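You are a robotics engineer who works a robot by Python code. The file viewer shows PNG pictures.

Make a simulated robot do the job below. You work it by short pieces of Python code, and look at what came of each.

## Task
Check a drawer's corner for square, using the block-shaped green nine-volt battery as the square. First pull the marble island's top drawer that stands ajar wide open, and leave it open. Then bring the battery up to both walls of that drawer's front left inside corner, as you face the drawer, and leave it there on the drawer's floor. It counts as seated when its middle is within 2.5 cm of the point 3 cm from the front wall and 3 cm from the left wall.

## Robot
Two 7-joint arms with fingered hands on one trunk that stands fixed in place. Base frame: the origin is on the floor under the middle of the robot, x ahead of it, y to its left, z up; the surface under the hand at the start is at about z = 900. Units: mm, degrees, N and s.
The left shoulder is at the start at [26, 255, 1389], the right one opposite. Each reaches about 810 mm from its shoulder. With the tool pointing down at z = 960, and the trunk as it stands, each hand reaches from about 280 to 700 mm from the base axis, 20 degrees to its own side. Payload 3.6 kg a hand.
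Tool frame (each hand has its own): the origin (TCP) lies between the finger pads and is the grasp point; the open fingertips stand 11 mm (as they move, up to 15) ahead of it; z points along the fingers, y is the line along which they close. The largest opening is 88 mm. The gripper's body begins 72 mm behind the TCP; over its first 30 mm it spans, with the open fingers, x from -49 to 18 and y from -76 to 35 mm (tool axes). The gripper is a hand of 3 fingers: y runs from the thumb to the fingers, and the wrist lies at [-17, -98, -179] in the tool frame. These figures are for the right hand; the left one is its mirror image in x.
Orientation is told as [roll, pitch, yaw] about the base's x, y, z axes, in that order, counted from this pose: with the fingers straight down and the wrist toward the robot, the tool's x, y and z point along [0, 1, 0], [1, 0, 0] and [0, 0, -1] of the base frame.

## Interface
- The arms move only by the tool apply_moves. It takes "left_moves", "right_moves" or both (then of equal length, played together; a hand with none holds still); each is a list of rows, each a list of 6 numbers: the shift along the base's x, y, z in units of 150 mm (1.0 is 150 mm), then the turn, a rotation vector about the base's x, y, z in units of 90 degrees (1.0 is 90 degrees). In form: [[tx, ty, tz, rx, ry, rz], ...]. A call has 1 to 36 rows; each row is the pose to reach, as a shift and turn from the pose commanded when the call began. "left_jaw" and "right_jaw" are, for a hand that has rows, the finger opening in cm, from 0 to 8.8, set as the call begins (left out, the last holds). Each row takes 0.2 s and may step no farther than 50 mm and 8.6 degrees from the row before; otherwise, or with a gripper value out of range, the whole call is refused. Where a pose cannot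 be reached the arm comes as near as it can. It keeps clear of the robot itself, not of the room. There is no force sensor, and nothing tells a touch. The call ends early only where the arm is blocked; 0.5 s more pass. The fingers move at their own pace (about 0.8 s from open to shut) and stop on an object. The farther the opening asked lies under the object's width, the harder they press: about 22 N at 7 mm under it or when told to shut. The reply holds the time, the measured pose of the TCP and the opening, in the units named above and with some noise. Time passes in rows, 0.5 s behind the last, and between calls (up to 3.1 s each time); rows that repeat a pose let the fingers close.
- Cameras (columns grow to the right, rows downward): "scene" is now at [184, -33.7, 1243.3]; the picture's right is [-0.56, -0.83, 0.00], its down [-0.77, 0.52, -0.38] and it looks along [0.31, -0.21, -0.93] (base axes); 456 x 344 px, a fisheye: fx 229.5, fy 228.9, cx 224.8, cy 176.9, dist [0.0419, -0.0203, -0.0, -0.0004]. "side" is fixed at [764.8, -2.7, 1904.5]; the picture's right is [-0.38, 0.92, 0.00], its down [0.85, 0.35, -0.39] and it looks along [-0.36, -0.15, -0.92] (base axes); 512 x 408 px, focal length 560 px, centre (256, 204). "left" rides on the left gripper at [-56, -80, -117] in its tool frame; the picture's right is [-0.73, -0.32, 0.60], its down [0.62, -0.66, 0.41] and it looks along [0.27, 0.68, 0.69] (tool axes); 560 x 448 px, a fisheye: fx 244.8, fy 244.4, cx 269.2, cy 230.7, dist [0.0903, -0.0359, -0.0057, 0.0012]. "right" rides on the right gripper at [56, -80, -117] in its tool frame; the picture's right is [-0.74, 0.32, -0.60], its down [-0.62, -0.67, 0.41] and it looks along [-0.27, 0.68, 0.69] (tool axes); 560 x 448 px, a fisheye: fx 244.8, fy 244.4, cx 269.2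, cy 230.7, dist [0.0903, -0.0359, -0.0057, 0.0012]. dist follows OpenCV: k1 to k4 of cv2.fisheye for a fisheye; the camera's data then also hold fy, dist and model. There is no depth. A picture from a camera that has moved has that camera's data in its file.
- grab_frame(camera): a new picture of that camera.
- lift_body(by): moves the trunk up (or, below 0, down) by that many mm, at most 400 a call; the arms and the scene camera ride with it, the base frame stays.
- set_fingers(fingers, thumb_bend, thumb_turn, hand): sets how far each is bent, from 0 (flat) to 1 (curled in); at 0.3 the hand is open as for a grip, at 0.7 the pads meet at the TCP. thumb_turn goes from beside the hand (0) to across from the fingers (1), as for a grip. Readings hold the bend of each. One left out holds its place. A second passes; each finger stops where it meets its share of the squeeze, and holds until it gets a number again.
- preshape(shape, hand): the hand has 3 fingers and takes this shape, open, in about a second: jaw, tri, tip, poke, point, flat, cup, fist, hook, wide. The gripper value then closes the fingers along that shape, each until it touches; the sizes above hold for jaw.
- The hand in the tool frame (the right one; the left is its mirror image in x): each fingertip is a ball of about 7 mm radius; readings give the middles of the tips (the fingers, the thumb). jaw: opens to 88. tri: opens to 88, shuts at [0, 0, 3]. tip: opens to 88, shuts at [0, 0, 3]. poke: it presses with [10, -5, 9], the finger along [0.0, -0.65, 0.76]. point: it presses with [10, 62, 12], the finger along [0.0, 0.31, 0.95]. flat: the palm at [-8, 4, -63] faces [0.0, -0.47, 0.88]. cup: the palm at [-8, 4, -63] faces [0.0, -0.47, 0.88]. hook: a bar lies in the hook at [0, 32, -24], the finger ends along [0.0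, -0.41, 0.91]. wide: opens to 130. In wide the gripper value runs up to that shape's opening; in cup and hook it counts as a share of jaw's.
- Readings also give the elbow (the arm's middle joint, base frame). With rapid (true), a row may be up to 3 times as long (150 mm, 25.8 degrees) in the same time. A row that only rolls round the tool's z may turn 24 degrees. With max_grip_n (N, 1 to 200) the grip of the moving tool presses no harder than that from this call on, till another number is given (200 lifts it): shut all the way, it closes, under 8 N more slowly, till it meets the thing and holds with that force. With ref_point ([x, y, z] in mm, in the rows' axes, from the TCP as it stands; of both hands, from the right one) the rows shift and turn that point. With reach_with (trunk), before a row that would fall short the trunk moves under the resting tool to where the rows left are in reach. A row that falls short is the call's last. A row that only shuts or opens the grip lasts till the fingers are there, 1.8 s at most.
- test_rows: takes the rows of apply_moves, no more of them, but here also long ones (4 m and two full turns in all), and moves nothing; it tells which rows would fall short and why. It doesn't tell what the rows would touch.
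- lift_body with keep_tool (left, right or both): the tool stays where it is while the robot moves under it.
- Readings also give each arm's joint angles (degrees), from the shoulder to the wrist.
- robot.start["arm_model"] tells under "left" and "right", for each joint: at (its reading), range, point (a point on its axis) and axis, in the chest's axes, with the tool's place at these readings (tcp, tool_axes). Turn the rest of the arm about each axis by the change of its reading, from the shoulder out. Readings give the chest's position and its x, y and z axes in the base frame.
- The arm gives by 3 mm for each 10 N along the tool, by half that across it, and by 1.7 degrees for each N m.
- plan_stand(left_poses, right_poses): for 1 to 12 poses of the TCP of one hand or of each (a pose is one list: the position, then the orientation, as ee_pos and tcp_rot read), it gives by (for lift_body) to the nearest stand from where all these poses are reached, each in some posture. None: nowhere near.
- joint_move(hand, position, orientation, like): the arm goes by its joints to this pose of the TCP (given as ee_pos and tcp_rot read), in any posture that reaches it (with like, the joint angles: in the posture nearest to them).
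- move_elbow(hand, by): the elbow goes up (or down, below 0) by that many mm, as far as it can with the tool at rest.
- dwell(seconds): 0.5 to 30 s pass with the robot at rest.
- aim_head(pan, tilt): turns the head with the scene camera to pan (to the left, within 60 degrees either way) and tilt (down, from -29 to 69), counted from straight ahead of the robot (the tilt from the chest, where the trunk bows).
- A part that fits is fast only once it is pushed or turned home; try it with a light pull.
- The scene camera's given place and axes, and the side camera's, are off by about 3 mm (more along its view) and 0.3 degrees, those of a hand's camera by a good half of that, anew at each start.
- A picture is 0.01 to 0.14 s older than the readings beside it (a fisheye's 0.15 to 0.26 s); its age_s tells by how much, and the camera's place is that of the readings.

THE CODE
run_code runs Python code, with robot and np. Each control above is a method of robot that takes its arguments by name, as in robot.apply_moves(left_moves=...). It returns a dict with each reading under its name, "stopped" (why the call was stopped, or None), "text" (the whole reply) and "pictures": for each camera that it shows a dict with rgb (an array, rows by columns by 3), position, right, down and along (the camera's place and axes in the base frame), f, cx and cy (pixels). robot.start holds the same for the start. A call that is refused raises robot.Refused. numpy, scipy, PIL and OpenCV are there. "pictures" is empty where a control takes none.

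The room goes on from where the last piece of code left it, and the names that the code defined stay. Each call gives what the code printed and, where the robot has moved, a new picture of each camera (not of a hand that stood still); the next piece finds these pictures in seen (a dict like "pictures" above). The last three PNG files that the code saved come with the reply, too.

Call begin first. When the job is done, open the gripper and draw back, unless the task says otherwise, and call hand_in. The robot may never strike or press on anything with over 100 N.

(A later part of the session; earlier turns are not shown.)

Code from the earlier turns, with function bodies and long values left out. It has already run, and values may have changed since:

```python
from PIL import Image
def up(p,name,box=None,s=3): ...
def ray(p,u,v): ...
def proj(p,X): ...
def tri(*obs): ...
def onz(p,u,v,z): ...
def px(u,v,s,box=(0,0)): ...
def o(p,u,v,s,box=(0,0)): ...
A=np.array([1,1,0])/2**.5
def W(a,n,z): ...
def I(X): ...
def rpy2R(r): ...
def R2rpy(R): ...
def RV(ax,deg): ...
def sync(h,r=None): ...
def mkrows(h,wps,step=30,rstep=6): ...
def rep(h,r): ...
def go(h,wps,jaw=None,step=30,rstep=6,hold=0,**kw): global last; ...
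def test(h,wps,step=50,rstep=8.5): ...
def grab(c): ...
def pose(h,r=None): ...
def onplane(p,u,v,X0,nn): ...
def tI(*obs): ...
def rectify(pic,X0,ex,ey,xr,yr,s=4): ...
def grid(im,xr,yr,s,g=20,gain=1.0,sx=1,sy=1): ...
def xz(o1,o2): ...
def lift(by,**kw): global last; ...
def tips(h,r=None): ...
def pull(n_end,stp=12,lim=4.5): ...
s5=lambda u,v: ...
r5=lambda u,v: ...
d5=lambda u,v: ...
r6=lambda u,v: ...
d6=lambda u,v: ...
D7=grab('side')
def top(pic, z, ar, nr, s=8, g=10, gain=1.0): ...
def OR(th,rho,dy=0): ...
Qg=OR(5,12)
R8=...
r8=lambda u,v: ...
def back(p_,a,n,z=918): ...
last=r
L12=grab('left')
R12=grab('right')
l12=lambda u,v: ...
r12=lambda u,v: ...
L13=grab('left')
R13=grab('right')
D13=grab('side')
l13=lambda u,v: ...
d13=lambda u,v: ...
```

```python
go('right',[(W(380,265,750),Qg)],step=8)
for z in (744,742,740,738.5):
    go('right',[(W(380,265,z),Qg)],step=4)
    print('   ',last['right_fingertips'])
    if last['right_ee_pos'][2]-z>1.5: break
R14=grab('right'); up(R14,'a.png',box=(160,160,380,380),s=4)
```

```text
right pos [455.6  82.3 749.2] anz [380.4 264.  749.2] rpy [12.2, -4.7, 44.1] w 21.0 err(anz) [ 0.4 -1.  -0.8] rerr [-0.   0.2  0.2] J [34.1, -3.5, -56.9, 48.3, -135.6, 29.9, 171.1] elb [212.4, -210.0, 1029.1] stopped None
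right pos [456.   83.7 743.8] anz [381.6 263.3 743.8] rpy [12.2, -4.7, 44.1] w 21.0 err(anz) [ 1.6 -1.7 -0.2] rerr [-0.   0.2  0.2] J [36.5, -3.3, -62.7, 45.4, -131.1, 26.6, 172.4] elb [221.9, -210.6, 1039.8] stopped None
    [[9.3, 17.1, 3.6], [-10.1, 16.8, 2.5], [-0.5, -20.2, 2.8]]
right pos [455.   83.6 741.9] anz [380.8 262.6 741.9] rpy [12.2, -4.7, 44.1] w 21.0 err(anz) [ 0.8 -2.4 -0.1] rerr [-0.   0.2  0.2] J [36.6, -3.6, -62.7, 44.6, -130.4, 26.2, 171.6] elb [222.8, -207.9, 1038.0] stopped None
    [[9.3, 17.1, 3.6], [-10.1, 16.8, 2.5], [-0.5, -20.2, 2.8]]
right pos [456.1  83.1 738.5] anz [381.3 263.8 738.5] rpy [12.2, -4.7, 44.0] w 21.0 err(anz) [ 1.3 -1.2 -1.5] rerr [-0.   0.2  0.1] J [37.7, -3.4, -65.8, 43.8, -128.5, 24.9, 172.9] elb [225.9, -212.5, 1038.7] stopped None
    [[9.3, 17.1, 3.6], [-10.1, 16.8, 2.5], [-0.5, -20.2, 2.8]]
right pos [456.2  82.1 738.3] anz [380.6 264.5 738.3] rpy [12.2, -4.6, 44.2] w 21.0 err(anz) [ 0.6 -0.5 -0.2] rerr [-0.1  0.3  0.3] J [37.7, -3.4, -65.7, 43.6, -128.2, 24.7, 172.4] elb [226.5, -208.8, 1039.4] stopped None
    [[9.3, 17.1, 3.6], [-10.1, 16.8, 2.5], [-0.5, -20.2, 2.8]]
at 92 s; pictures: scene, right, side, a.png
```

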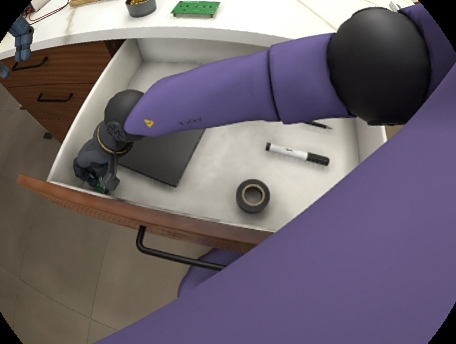

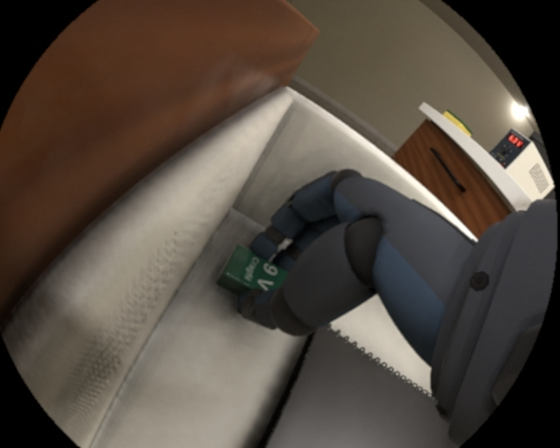

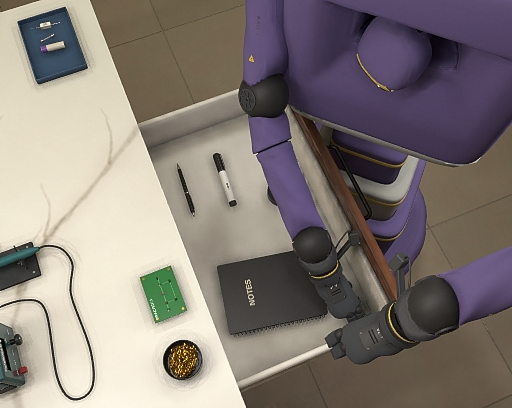

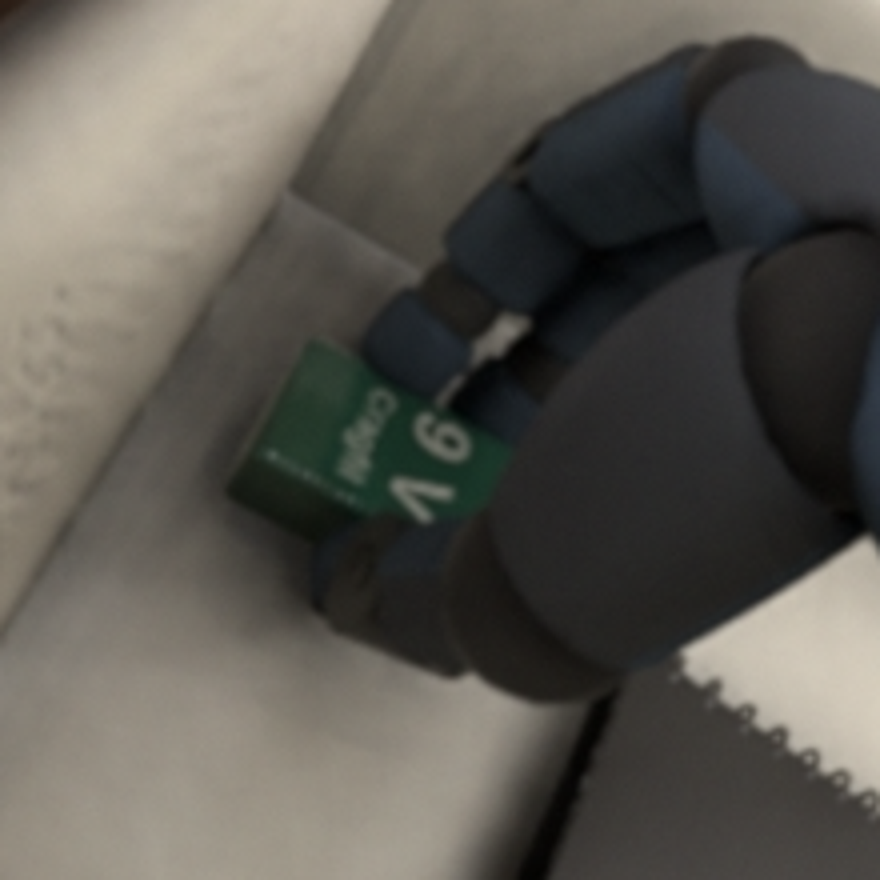

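```python
r14=lambda u,v:o(R14,u,v,4,(160,160))
print(tI(r14(290,188),l12(292,763)),tI(r14(290,188),o(R8,384,490,6,(60,50))),tI(r14(290,188),r12(379,528),l12(292,763),o(R8,384,490,6,(60,50))))
print(I(onplane(*r14(290,188),W(438.5,0,0),A)))
for z in (737,735.5):
    go('right',[(W(380,265,z),Qg)],step=4)
    print('   ',last['right_fingertips'])
    if last['right_ee_pos'][2]-z>1.2: break
R15=grab('right'); up(R15,'a.png',box=(160,160,380,380),s=4)
```

```text
(array([437.2, 220. , 724.9]), array([0.8, 0.8])) (array([440.4, 220.7, 722.6]), array([0.5, 0.5])) (array([438.8, 221. , 724.7]), array([1. , 2.2, 2.4, 1.1]))
[438.5 220.7 723.6]
right pos [456.6  84.2 737.4] anz [382.4 263.3 737.4] rpy [12.2, -4.7, 44.1] w 21.0 err(anz) [ 2.4 -1.7  0.4] rerr [-0.   0.2  0.2] J [38.9, -3.4, -68.7, 42.5, -125.8, 23.4, 173.2] elb [228.2, -209.9, 1042.4] stopped None
    [[9.3, 17.1, 3.6], [-10.1, 16.8, 2.5], [1.4, -19.6, 3.3]]
right pos [456.7  84.2 737.1] anz [382.5 263.4 737.1] rpy [12.3, -4.7, 44.1] w 21.0 err(anz) [ 2.5 -1.6  1.6] rerr [0.1 0.3 0.2] J [38.9, -3.5, -68.7, 42.3, -125.5, 23.3, 172.8] elb [228.1, -209.1, 1044.4] stopped None
    [[9.3, 17.1, 3.6], [-10.1, 16.8, 2.5], [1.4, -19.6, 3.3]]
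at 93 s; pictures: scene, side, a.png
```

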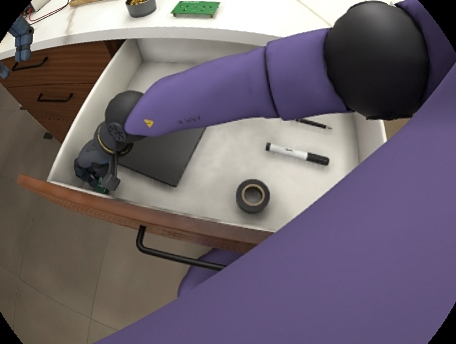

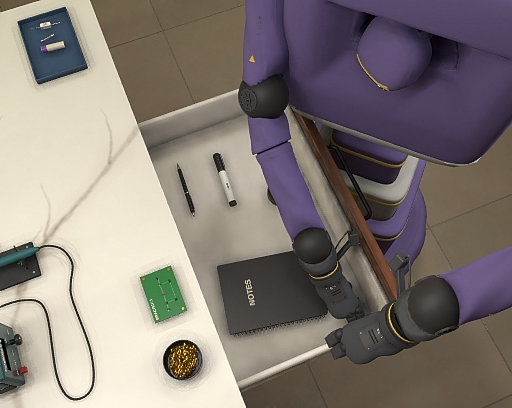

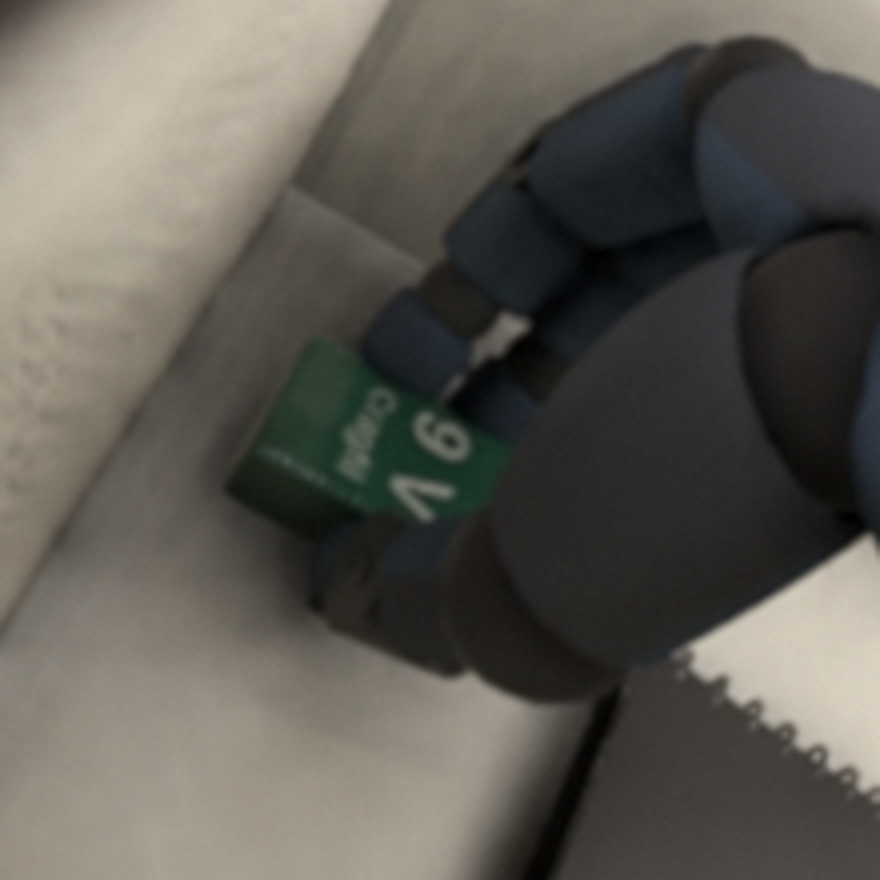

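```python
go('right',[(W(380,265,737),Qg)],jaw=3.4,hold=3)
go('right',[(W(380,266,765),Qg)],step=6)
go('right',[(W(365,280,800),Qg),(W(340,310,890),Qg)],step=15)
robot.dwell(seconds=0.5)
L16=grab('left');R16=grab('right');D16=grab('side')
Image.fromarray(np.hstack([top(p_,741,(330,460),(200,330),s=5,gain=1.3) for p_ in (L16,R16)])).save('a.png')
```

```text
right pos [457.3  83.  736.1] anz [382.  264.7 736.1] rpy [12.2, -4.6, 44.2] w 35.2 err(anz) [ 2.  -0.3 -0.9] rerr [-0.1  0.3  0.3] J [38.9, -3.5, -68.7, 42.3, -125.7, 23.3, 172.9] elb [228.1, -209.1, 1044.4] stopped None
right pos [455.7  82.3 765.4] anz [380.4 264.  765.4] rpy [12.2, -4.6, 44.2] w 35.1 err(anz) [ 0.4 -2.   0.4] rerr [-0.1  0.3  0.3] J [33.3, -2.2, -55.3, 53.6, -139.2, 33.7, 174.1] elb [211.5, -219.2, 1028.2] stopped None
right pos [458.4  22.9 890.7] anz [340.3 307.9 890.7] rpy [12.2, -4.7, 44.2] w 35.1 err(anz) [ 0.3 -2.1  0.7] rerr [-0.   0.2  0.3] J [24.5, 3.0, -34.3, 88.9, -148.1, 65.1, 173.4] elb [178.8, -255.9, 1008.3] stopped None
at 99 s; pictures: scene, right, side, a.png
```

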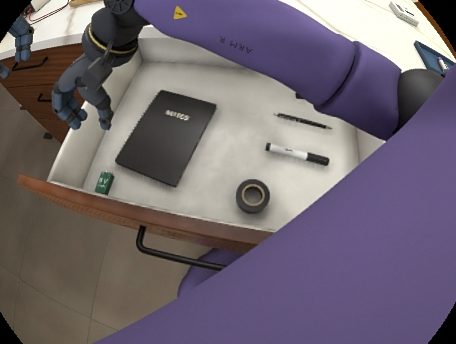

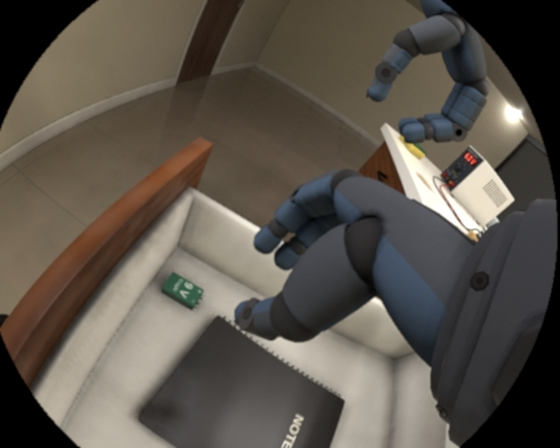

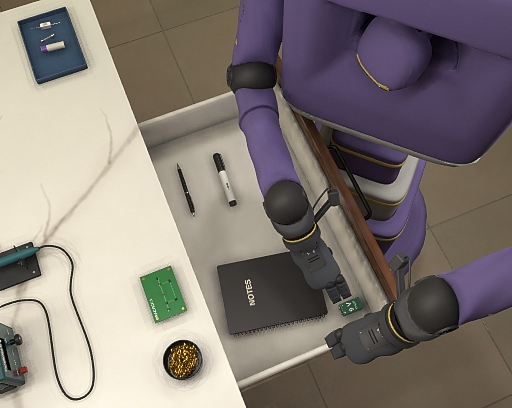

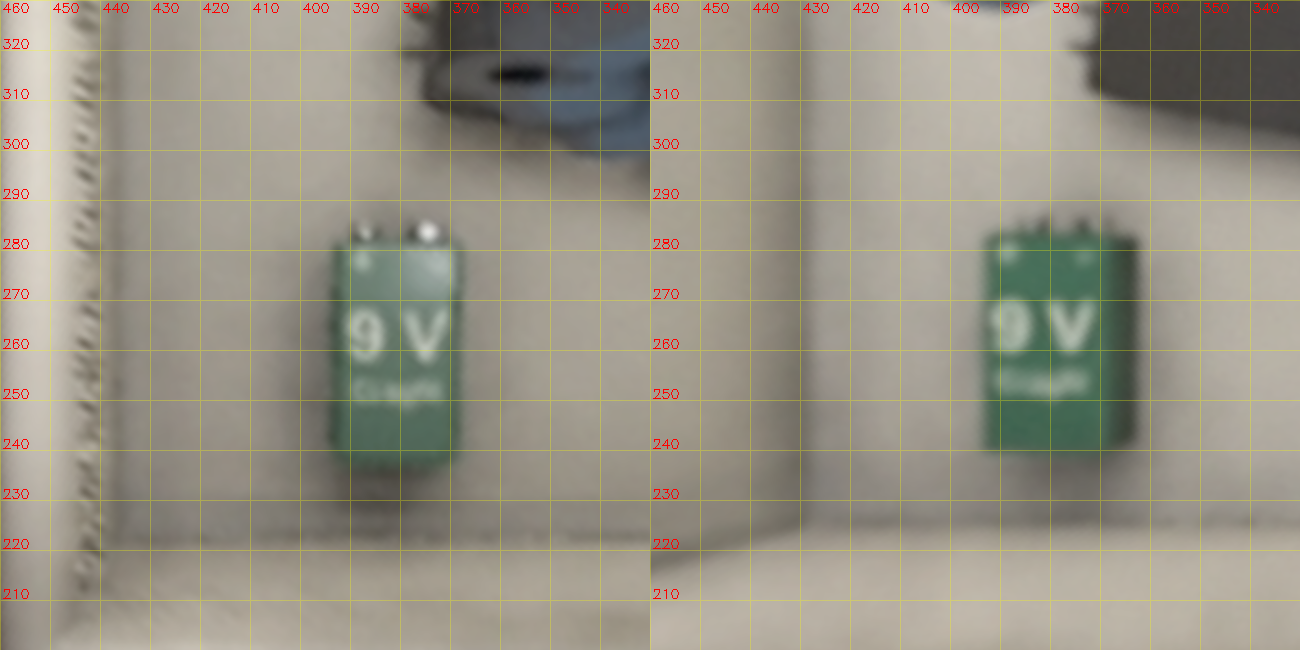

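```python
r=robot.preshape(shape='point',hand='right'); last=r; rep('right',r)
print(r['right_fingertips'],r['right_bend'],tips('right'))
robot.dwell(seconds=0.5)
S17=grab('scene');R17=grab('right');L17=grab('left')
p,R=pose('right')
xr,yr=(-130,90),(-160,40)
Image.fromarray(grid(rectify(S17,p+10*R[:,0],R[:,1],R[:,2],xr,yr,4),xr,yr,4,gain=1.6)).save('a.png')
up(L17,'b.png',box=(340,80,560,380),s=3.5)
```

```text
right pos [458.4  23.2 890.4] anz [340.5 307.7 890.4] rpy [12.2, -4.7, 44.2] w 82.5 err(anz) [ 0.5 -2.3  0.4] rerr [-0.   0.2  0.3] J [24.5, 2.9, -34.3, 88.9, -148.1, 65.0, 173.4] elb [178.8, -255.9, 1008.3] stopped None
[[9.8, 18.1, 7.7], [-9.6, 18.6, 7.3], [20.4, 24.9, -20.4]] [0.58, 0.92, 0.57] [[359.2 296.8 886.4]
 [359.7 315.8 882.8]
 [363.6 292.4 916.6]]
at 101 s; pictures: scene, right, side, a.png, b.png
```

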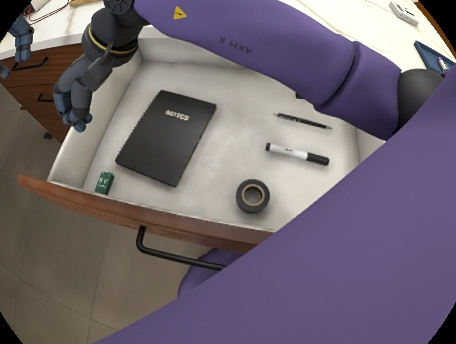

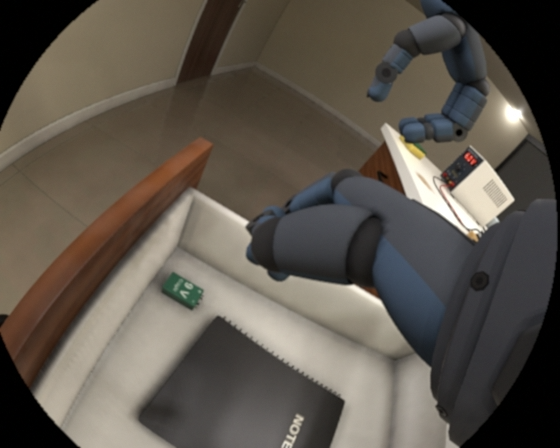

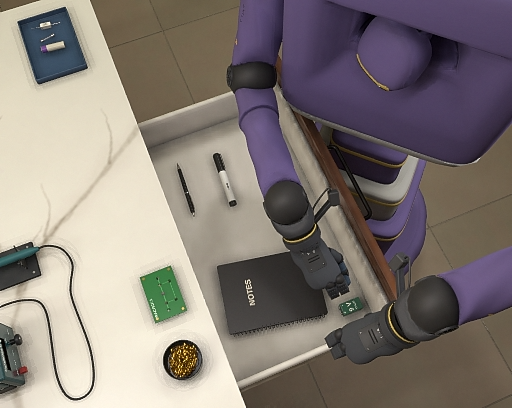

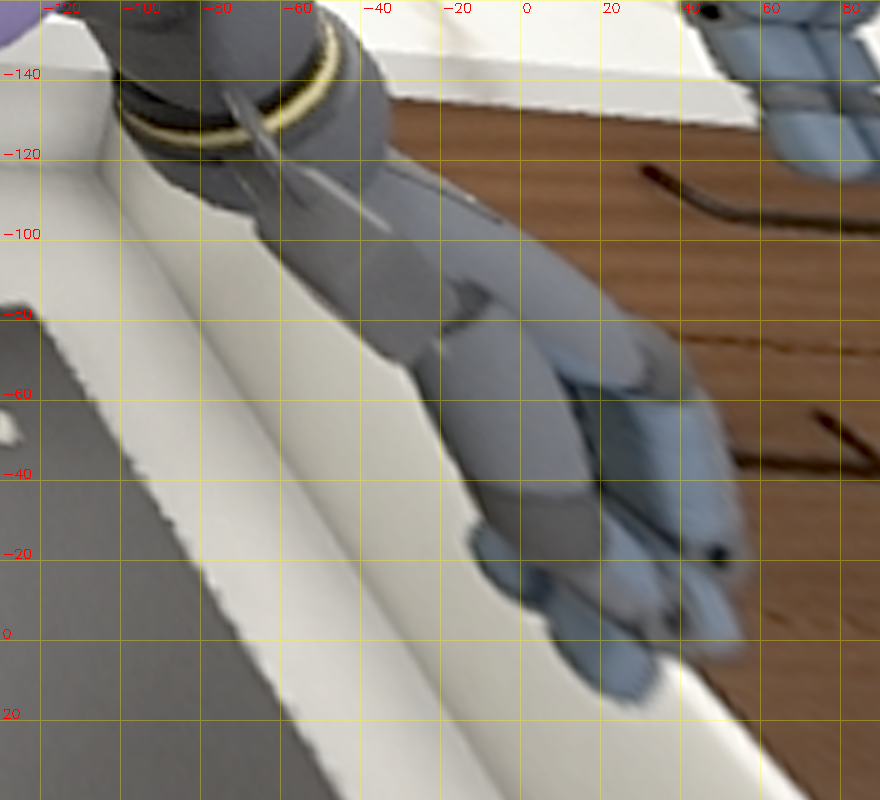

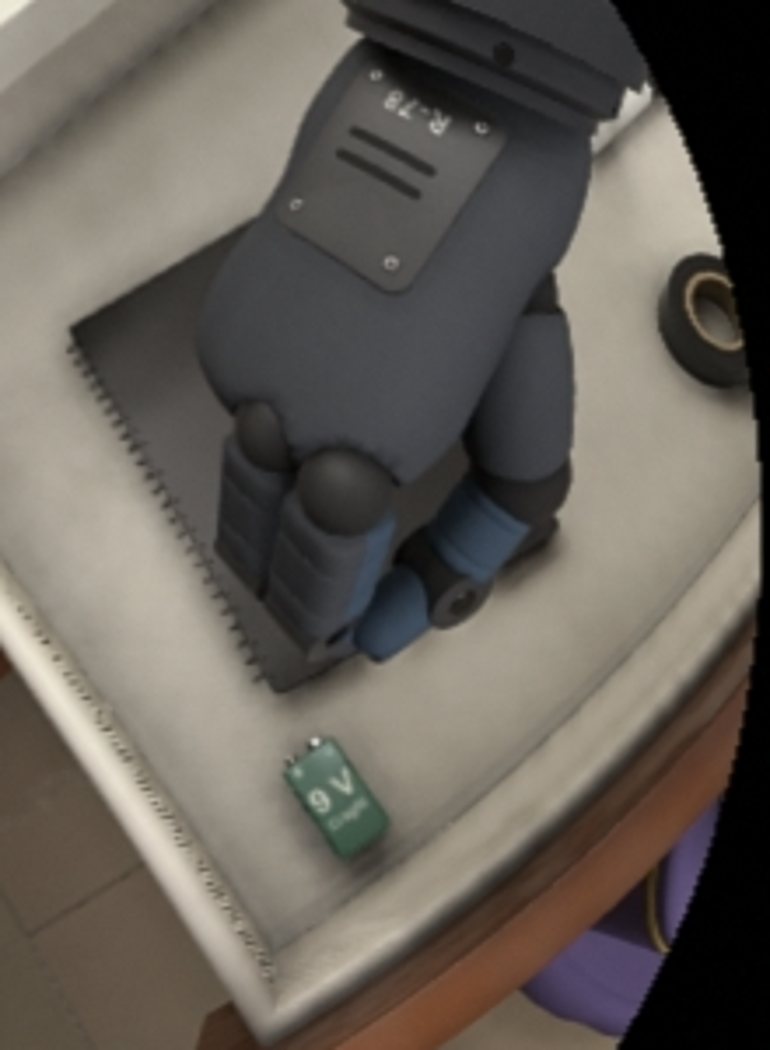

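```python
r=robot.dwell(seconds=1.5); last=r
print(r['right_fingertips'],r['right_bend'],r['right_shape'],r['right_width']); print(tips('right'))
```

```text
[[9.4, 15.2, 6.1], [-10.3, 15.0, 5.9], [19.9, 21.7, -20.3]] [0.61, 0.93, 0.61] point 82.5
[[356.2 297.5 887.7]
 [356.1 316.8 883.7]
 [360.5 292.9 916.1]]
at 102 s; pictures: scene, side
```

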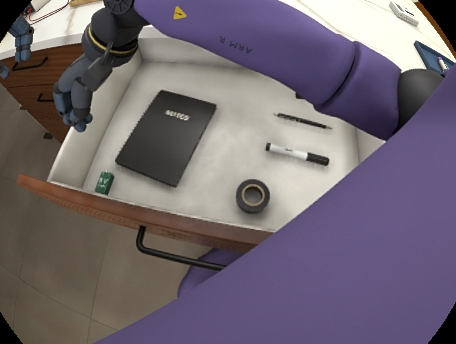

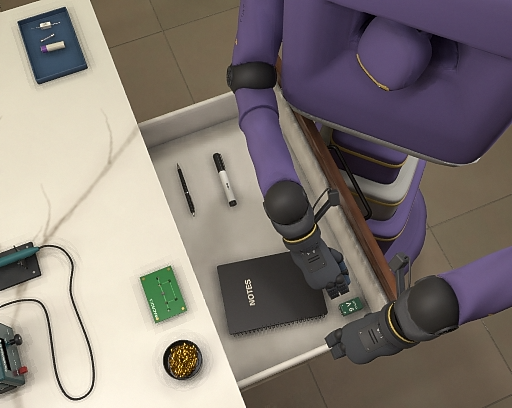

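```python
r=robot.preshape(shape='jaw',hand='right'); print(r['right_fingertips'],r['right_bend'])
r=robot.set_fingers(fingers=0.22,hand='right'); print(r['right_fingertips'],r['right_bend'])
r=robot.set_fingers(thumb_bend=0.95,thumb_turn=1.0,hand='right'); print(r['right_fingertips'],r['right_bend'])
r=robot.dwell(seconds=1.0); last=r; print(r['right_fingertips'],r['right_bend']); print(tips('right'))
S17=grab('scene');R17=grab('right');L17=grab('left')
p,R=pose('right')
xr,yr=(-130,90),(-160,40)
Image.fromarray(grid(rectify(S17,p+10*R[:,0],R[:,1],R[:,2],xr,yr,4),xr,yr,4,gain=1.6)).save('a.png')
up(L17,'b.png',box=(340,80,560,380),s=3.5)
```

```text
[[10.3, 49.8, 3.6], [-10.4, 49.6, 3.8], [1.6, -46.4, 2.9]] [0.31, 0.34, 0.97]
[[10.6, 62.3, 0.7], [-10.3, 61.8, 2.0], [-0.1, -52.1, 0.8]] [0.22, 0.34, 0.97]
[[10.6, 62.3, 0.7], [-10.3, 61.8, 2.0], [-0.5, -8.7, 3.5]] [0.22, 0.71, 1.0]
[[10.6, 62.3, 0.7], [-10.3, 61.8, 2.0], [7.4, 21.7, -15.4]] [0.22, 1.0, 0.79]
[[402.7 298.2 896.9]
 [402.4 318.3 891.2]
 [361.  304.1 908.7]]
at 106 s; pictures: scene, right, side, a.png, b.png
```

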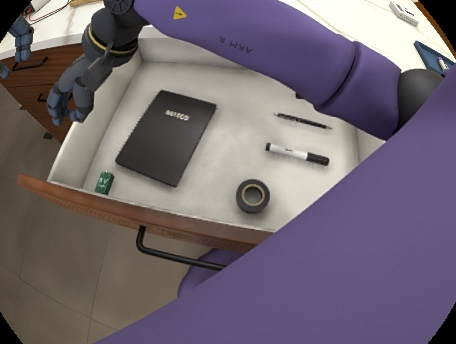

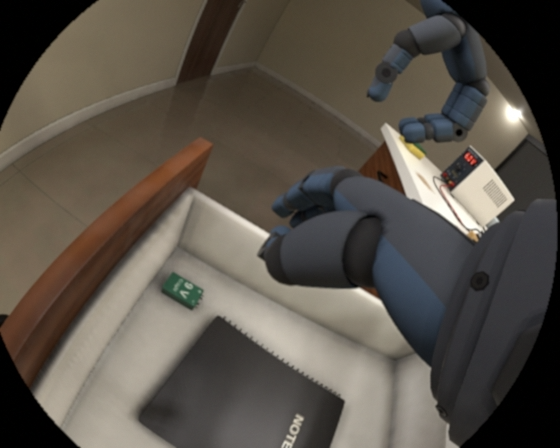

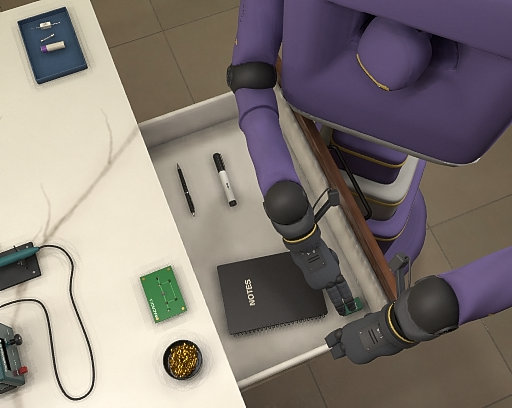

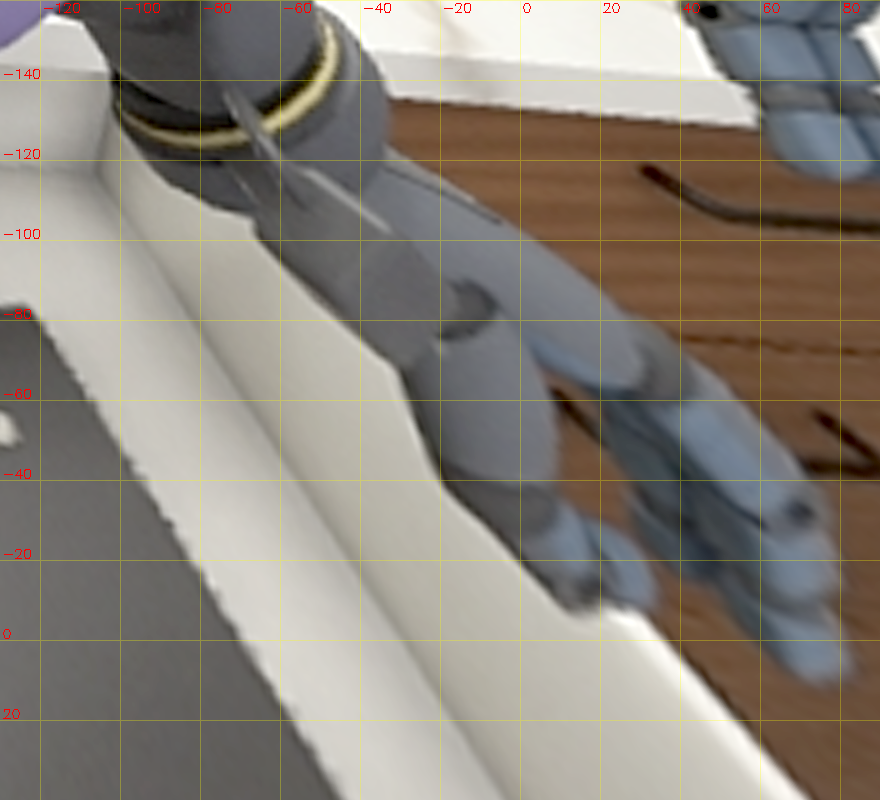

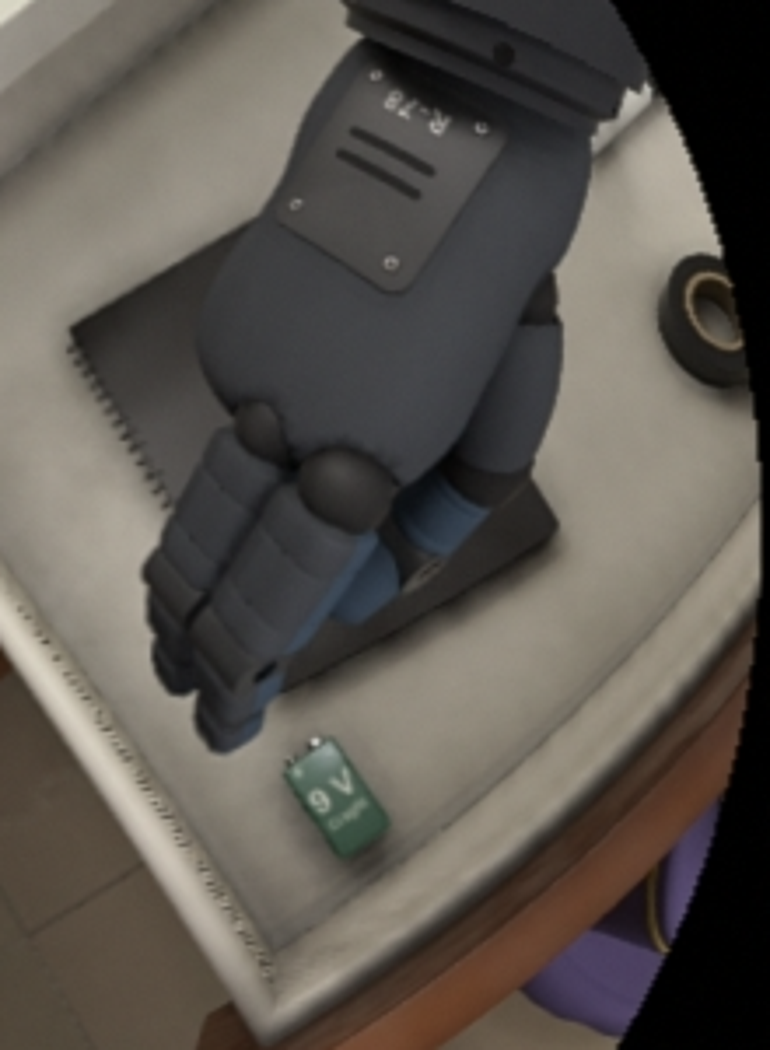

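```python
Qp=OR(2,15,4); MID=np.array([0,62,1.3])
def F(a,n,z,Q=None,pt=MID):
    Q=Qp if Q is None else Q
    return (W(a,n,z)-Q@pt,Q)
print('cam lens',I(F(352,263,737)[0]+Qp@np.array([56,-80,-117])))
r=test('right',[F(350,275,850),F(351,263,737),F(406,263,737)],step=20)
if 'every row' in r['text']:
    go('right',[F(350,275,850),F(351,263,760)],step=15)
    go('right',[F(351,263,737)],step=6)
    print(tips('right'),last['right_bend'])
    L18=grab('left'); up(L18,'a.png',box=(380,220,540,400),s=5)
```

```text
cam lens [204.6 248.5 860.9]
13 rows: every row is in reach
right fingertips at the last pose, as now bent (base frame): [[465.0, 109.0, 740.0], [480.0, 96.0, 734.0], [443.0, 73.0, 753.0]]
right pos [393.9  17.6 758.3] anz [291.  266.1 758.3] rpy [15.1, -2.0, 48.7] w 37.5 err(anz) [ 1.8 -1.  -0.9] rerr [0.1 0.  0.2] J [15.7, 3.4, -36.6, 74.2, -141.7, 49.8, 158.3] elb [135.0, -255.1, 988.9] stopped None
right pos [392.2  18.2 735. ] anz [290.2 264.5 735. ] rpy [15.1, -2.0, 48.7] w 39.0 err(anz) [ 1.1 -2.6 -1.2] rerr [0.1 0.  0.2] J [16.5, 2.3, -36.6, 68.2, -139.4, 45.9, 154.3] elb [132.0, -250.6, 990.2] stopped None
[[351.6 250.1 739.3]
 [352.6 269.9 732.5]
 [299.3 244.4 747.7]] [0.22, 0.96, 0.6]
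at 110 s; pictures: scene, right, side, a.png
```

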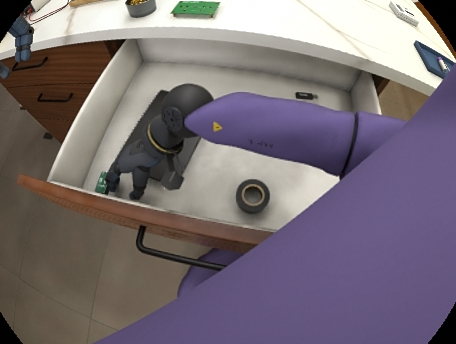

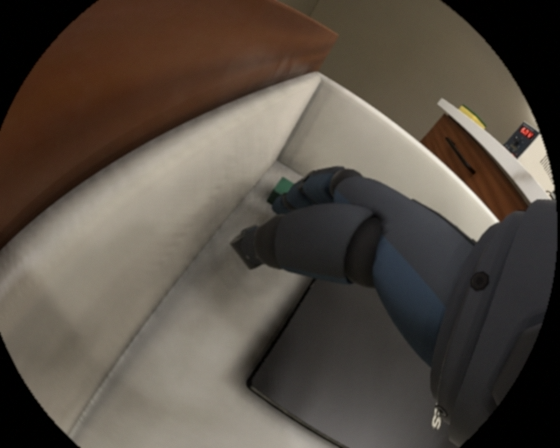

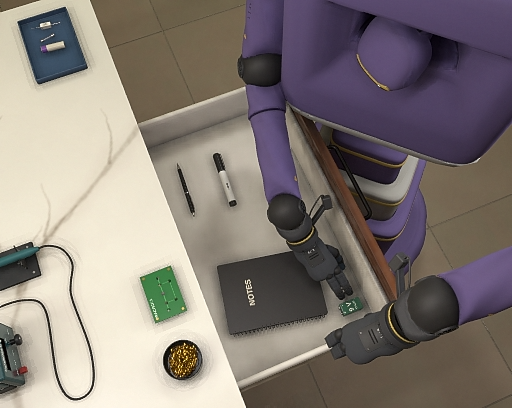

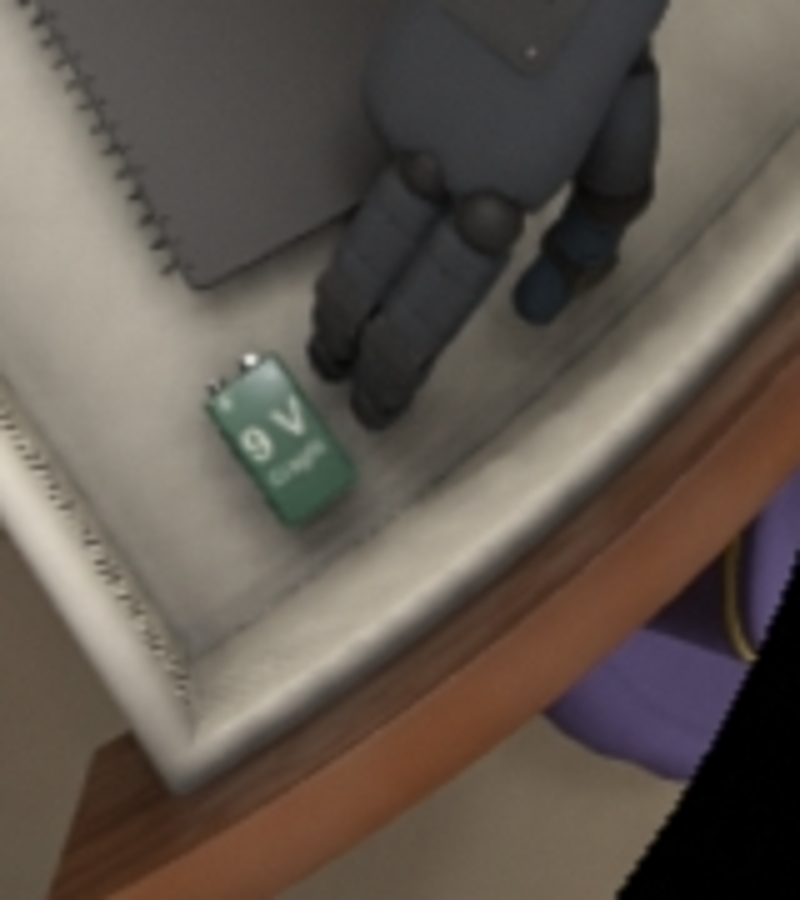

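```python
go('right',[F(395,264,737.5)],step=4)
print(tips('right'),last['right_bend'])
robot.dwell(seconds=0.5)
L19=grab('left'); up(L19,'a.png',box=(380,220,540,400),s=5)
Image.fromarray(top(L19,741,(350,460),(200,320),s=6,gain=1.3)).save('b.png')
```

```text
right pos [423.6  46.6 736.8] anz [332.5 266.6 736.8] rpy [15.1, -2.0, 48.7] w 41.3 err(anz) [-0.6 -1.5  0.1] rerr [0.1 0.  0.2] J [25.9, -1.4, -43.2, 55.2, -134.3, 40.6, 155.4] elb [179.9, -225.6, 1010.6] stopped None
[[393.9 252.2 741.1]
 [394.9 272.  734.3]
 [341.8 239.  753.9]] [0.22, 0.97, 0.5]
at 114 s; pictures: scene, right, side, a.png, b.png
```

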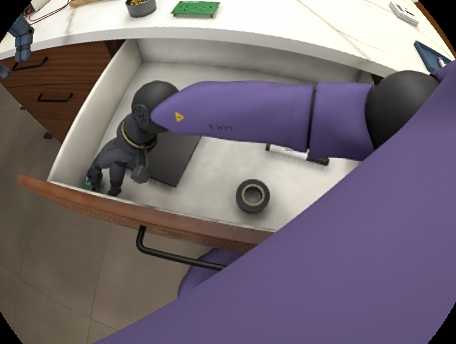

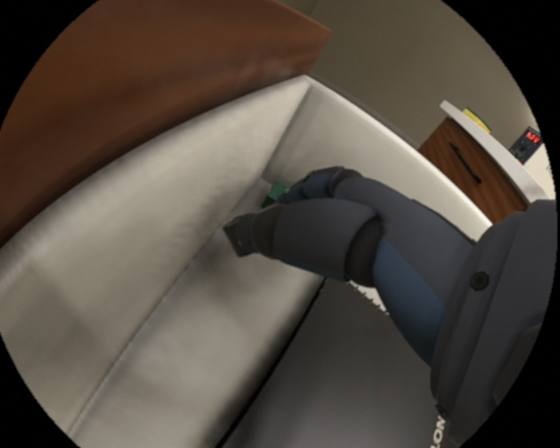

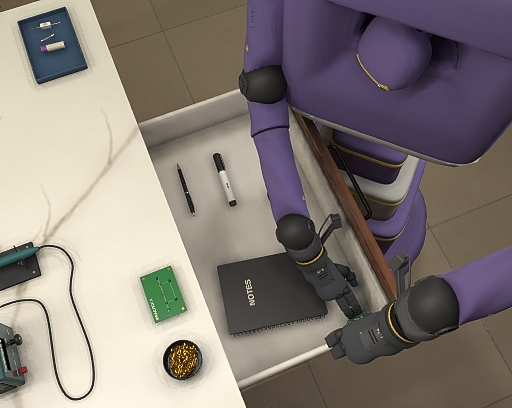

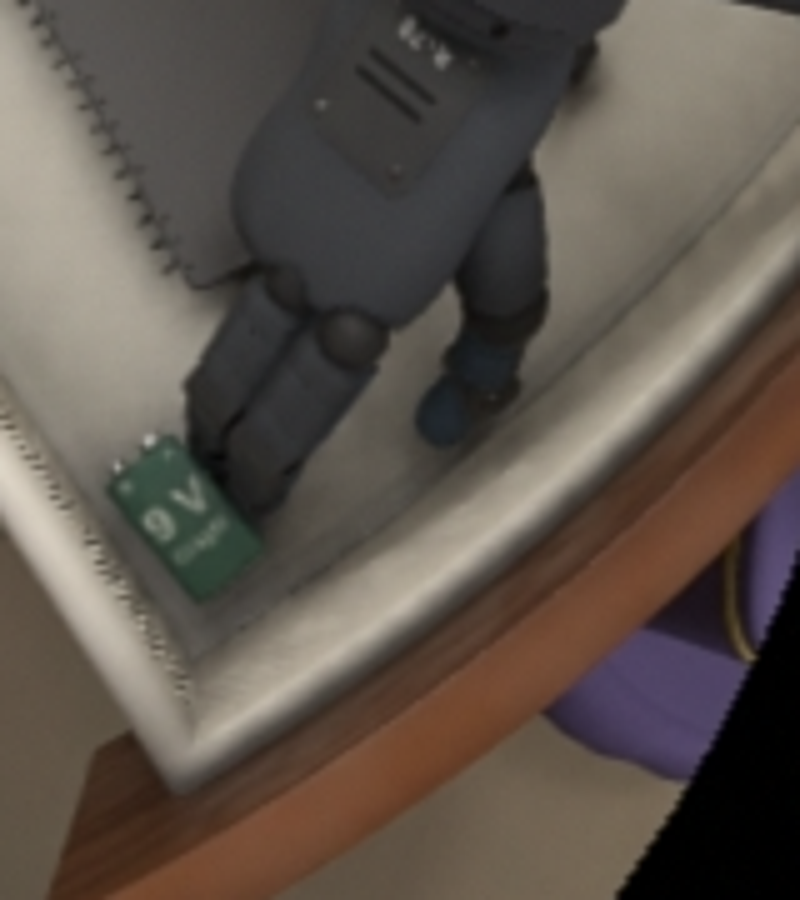

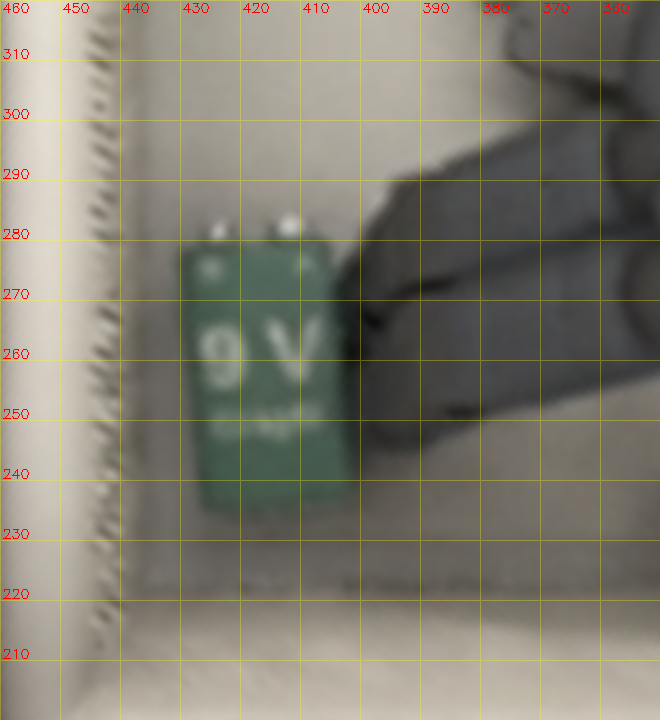

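```python
go('right',[F(404.5,263,737.5)],step=2)
print(tips('right'),last['right_bend'])
robot.dwell(seconds=0.5)
L20=grab('left')
Image.fromarray(top(L20,741,(350,460),(200,320),s=6,gain=1.3)).save('b.png')
```

```text
right pos [431.   53.7 736.2] anz [342.7 266.8 736.2] rpy [15.1, -2.0, 48.7] w 42.3 err(anz) [ 0.1 -0.3 -0.5] rerr [0.1 0.  0.2] J [28.9, -1.8, -47.4, 51.7, -131.0, 38.1, 156.4] elb [191.7, -222.6, 1016.7] stopped None
[[403.6 252.7 739.7]
 [403.5 271.5 734.8]
 [352.  235.9 755.7]] [0.23, 0.97, 0.44]
at 116 s; pictures: scene, right, side, b.png
```

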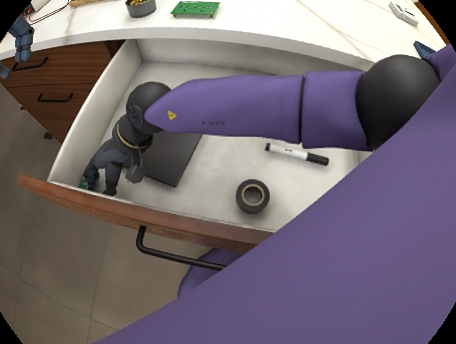

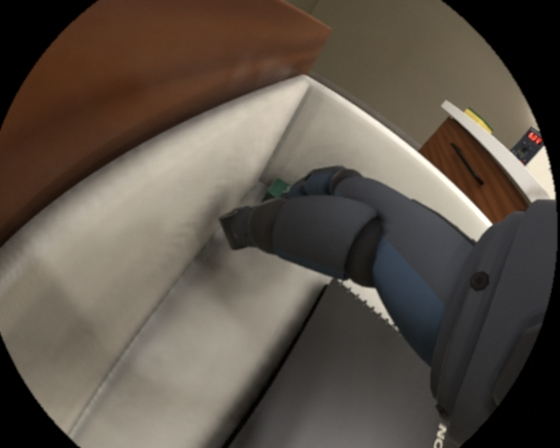

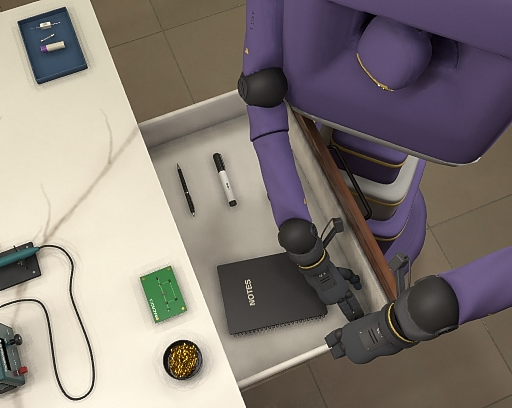

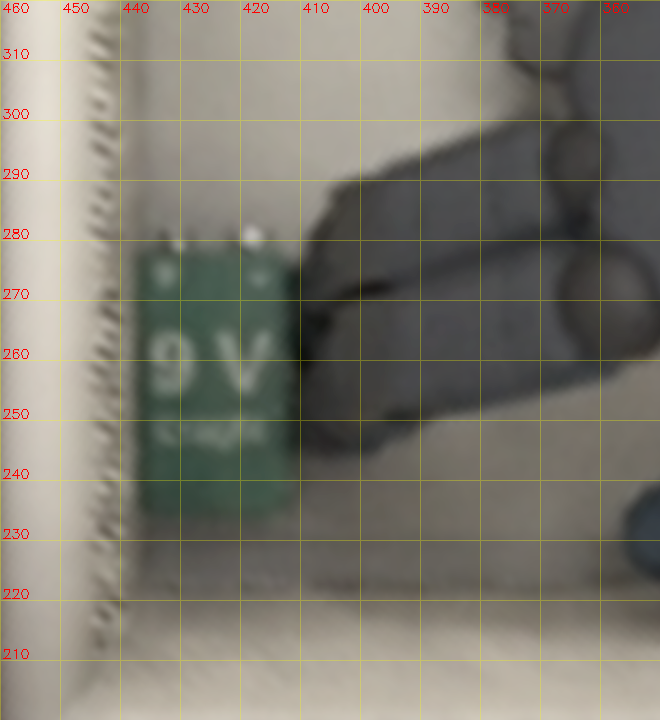

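```python
Q2=OR(4,3,7); IDX=np.array([10.3,62,1.])
G=lambda a,n,z:F(a,n,z,Q2,IDX)
print('cam lens at end',I(G(422,276,734)[0]+Q2@np.array([56,-80,-117])))
way=[F(399,264,738),F(399,270,768),G(418,301,765)]
r=test('right',way+[G(422,301,734),G(422,276,734)],step=20)
if 'every row' in r['text']:
    go('right',way,step=8,rstep=3)
    print(tips('right'),last['right_bend'])
    go('right',[G(421,301,750),G(421,301,734.5)],step=4)
    print(tips('right'),last['right_bend'])
    robot.dwell(seconds=0.5)
    L21=grab('left'); up(L21,'a.png',box=(360,220,520,400),s=5)
    Image.fromarray(top(L21,741,(350,460),(200,340),s=6,gain=1.3)).save('b.png')
```

```text
cam lens at end [268.4 254.6 844.1]
10 rows: every row is in reach
right fingertips at the last pose, as now bent (base frame): [[494.0, 105.0, 735.0], [510.0, 93.0, 734.0], [443.0, 79.0, 744.0]]
right pos [478.   28.6 760.4] anz [358.2 317.8 760.4] rpy [2.9, -3.8, 52.0] w 48.3 err(anz) [ 0.4 -0.8 -0.7] rerr [-0.2  0.   0.2] J [32.7, 1.5, -50.3, 56.2, -139.2, 37.7, 159.1] elb [210.2, -239.3, 1023.3] stopped None
[[419.6 299.8 765.3]
 [421.9 319.8 763.5]
 [364.1 274.6 779.1]] [0.22, 0.96, 0.29]
right pos [480.1  29.5 729.1] anz [360.3 318.6 729.1] rpy [2.9, -3.8, 52.0] w 49.8 err(anz) [-0.4  0.  -1.5] rerr [-0.2  0.   0.2] J [35.1, -1.9, -52.9, 43.6, -131.1, 30.2, 151.2] elb [219.2, -219.9, 1034.2] stopped None
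[[421.7 300.6 734. ]
 [424.  320.6 732.2]
 [368.2 271.8 752.3]] [0.22, 0.98, 0.23]
at 121 s; pictures: scene, right, side, a.png, b.png
```

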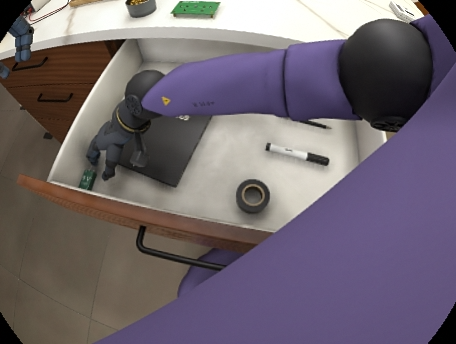

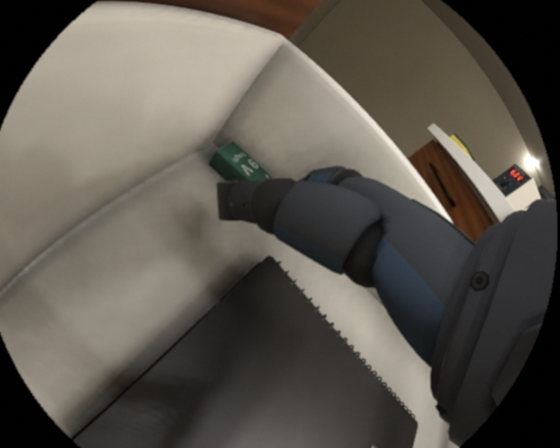

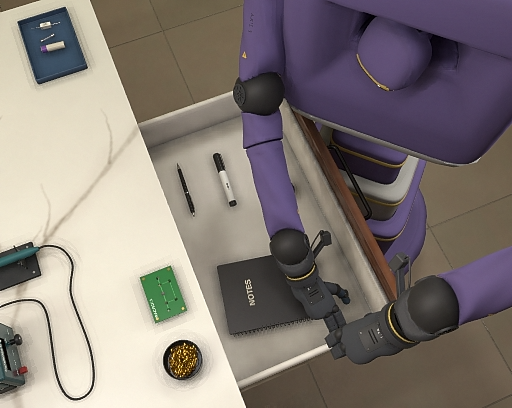

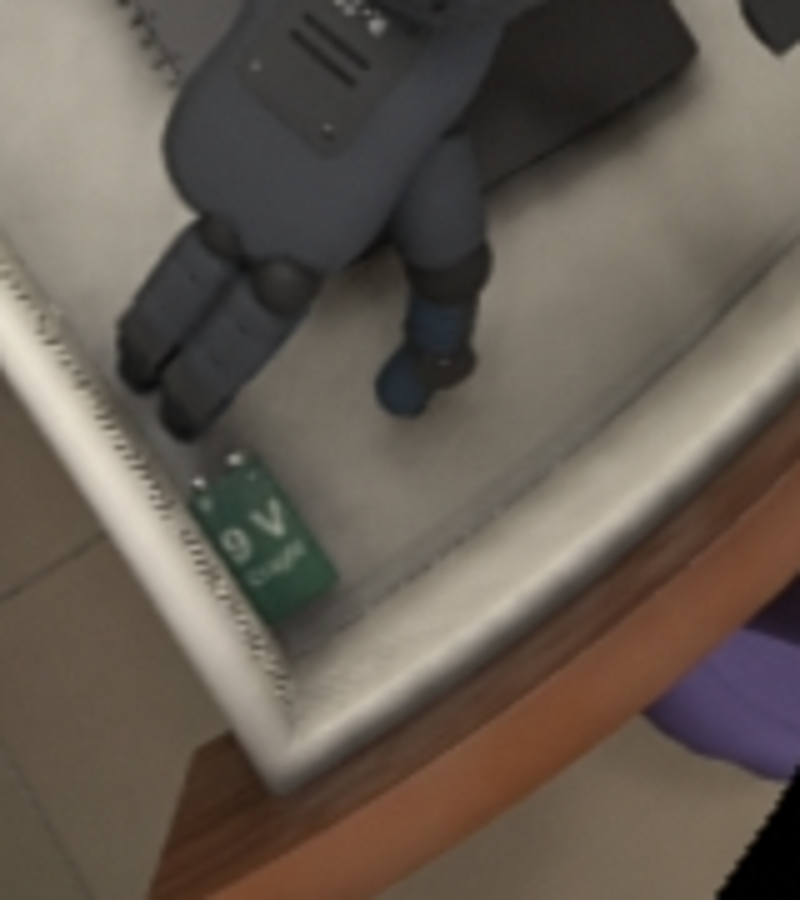

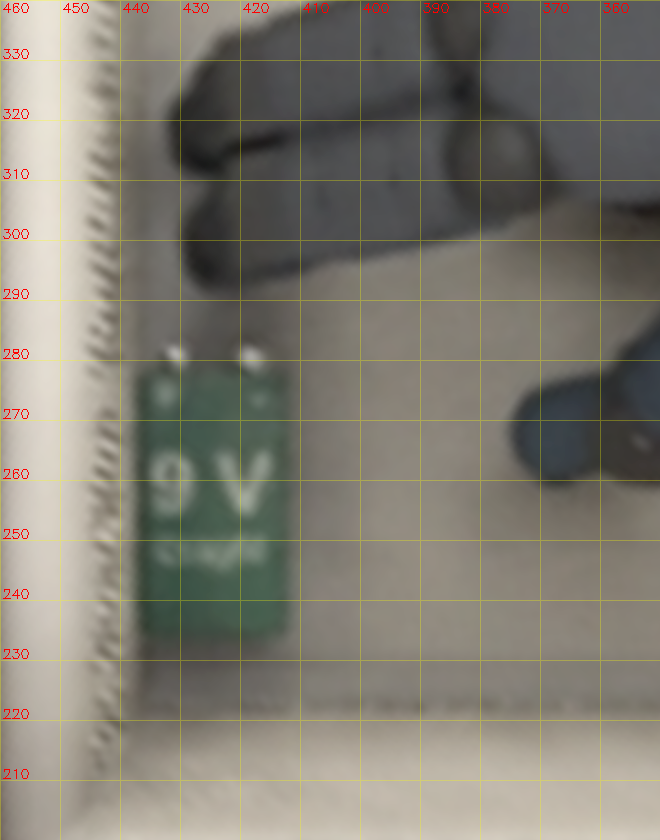

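```python
go('right',[G(422,277.5,735)],step=2.5)
print(tips('right'),last['right_bend'])
robot.dwell(seconds=0.5)
L22=grab('left'); R22=grab('right'); up(R22,'a.png',box=(170,100,310,240),s=6)
Image.fromarray(top(L22,741,(350,460),(200,340),s=6,gain=1.3)).save('b.png')
```

```text
right pos [463.8  49.7 730.7] anz [363.1 292.8 730.7] rpy [2.9, -3.8, 52.0] w 41.7 err(anz) [ 1.3 -2.3 -0.4] rerr [-0.2  0.   0.2] J [34.7, -1.7, -58.2, 46.4, -135.2, 29.0, 160.2] elb [215.5, -223.6, 1034.2] stopped None
[[424.5 274.8 735.6]
 [426.8 294.8 733.8]
 [381.  252.2 763.8]] [0.22, 0.98, 0.3]
at 124 s; pictures: scene, right, side, a.png, b.png
```

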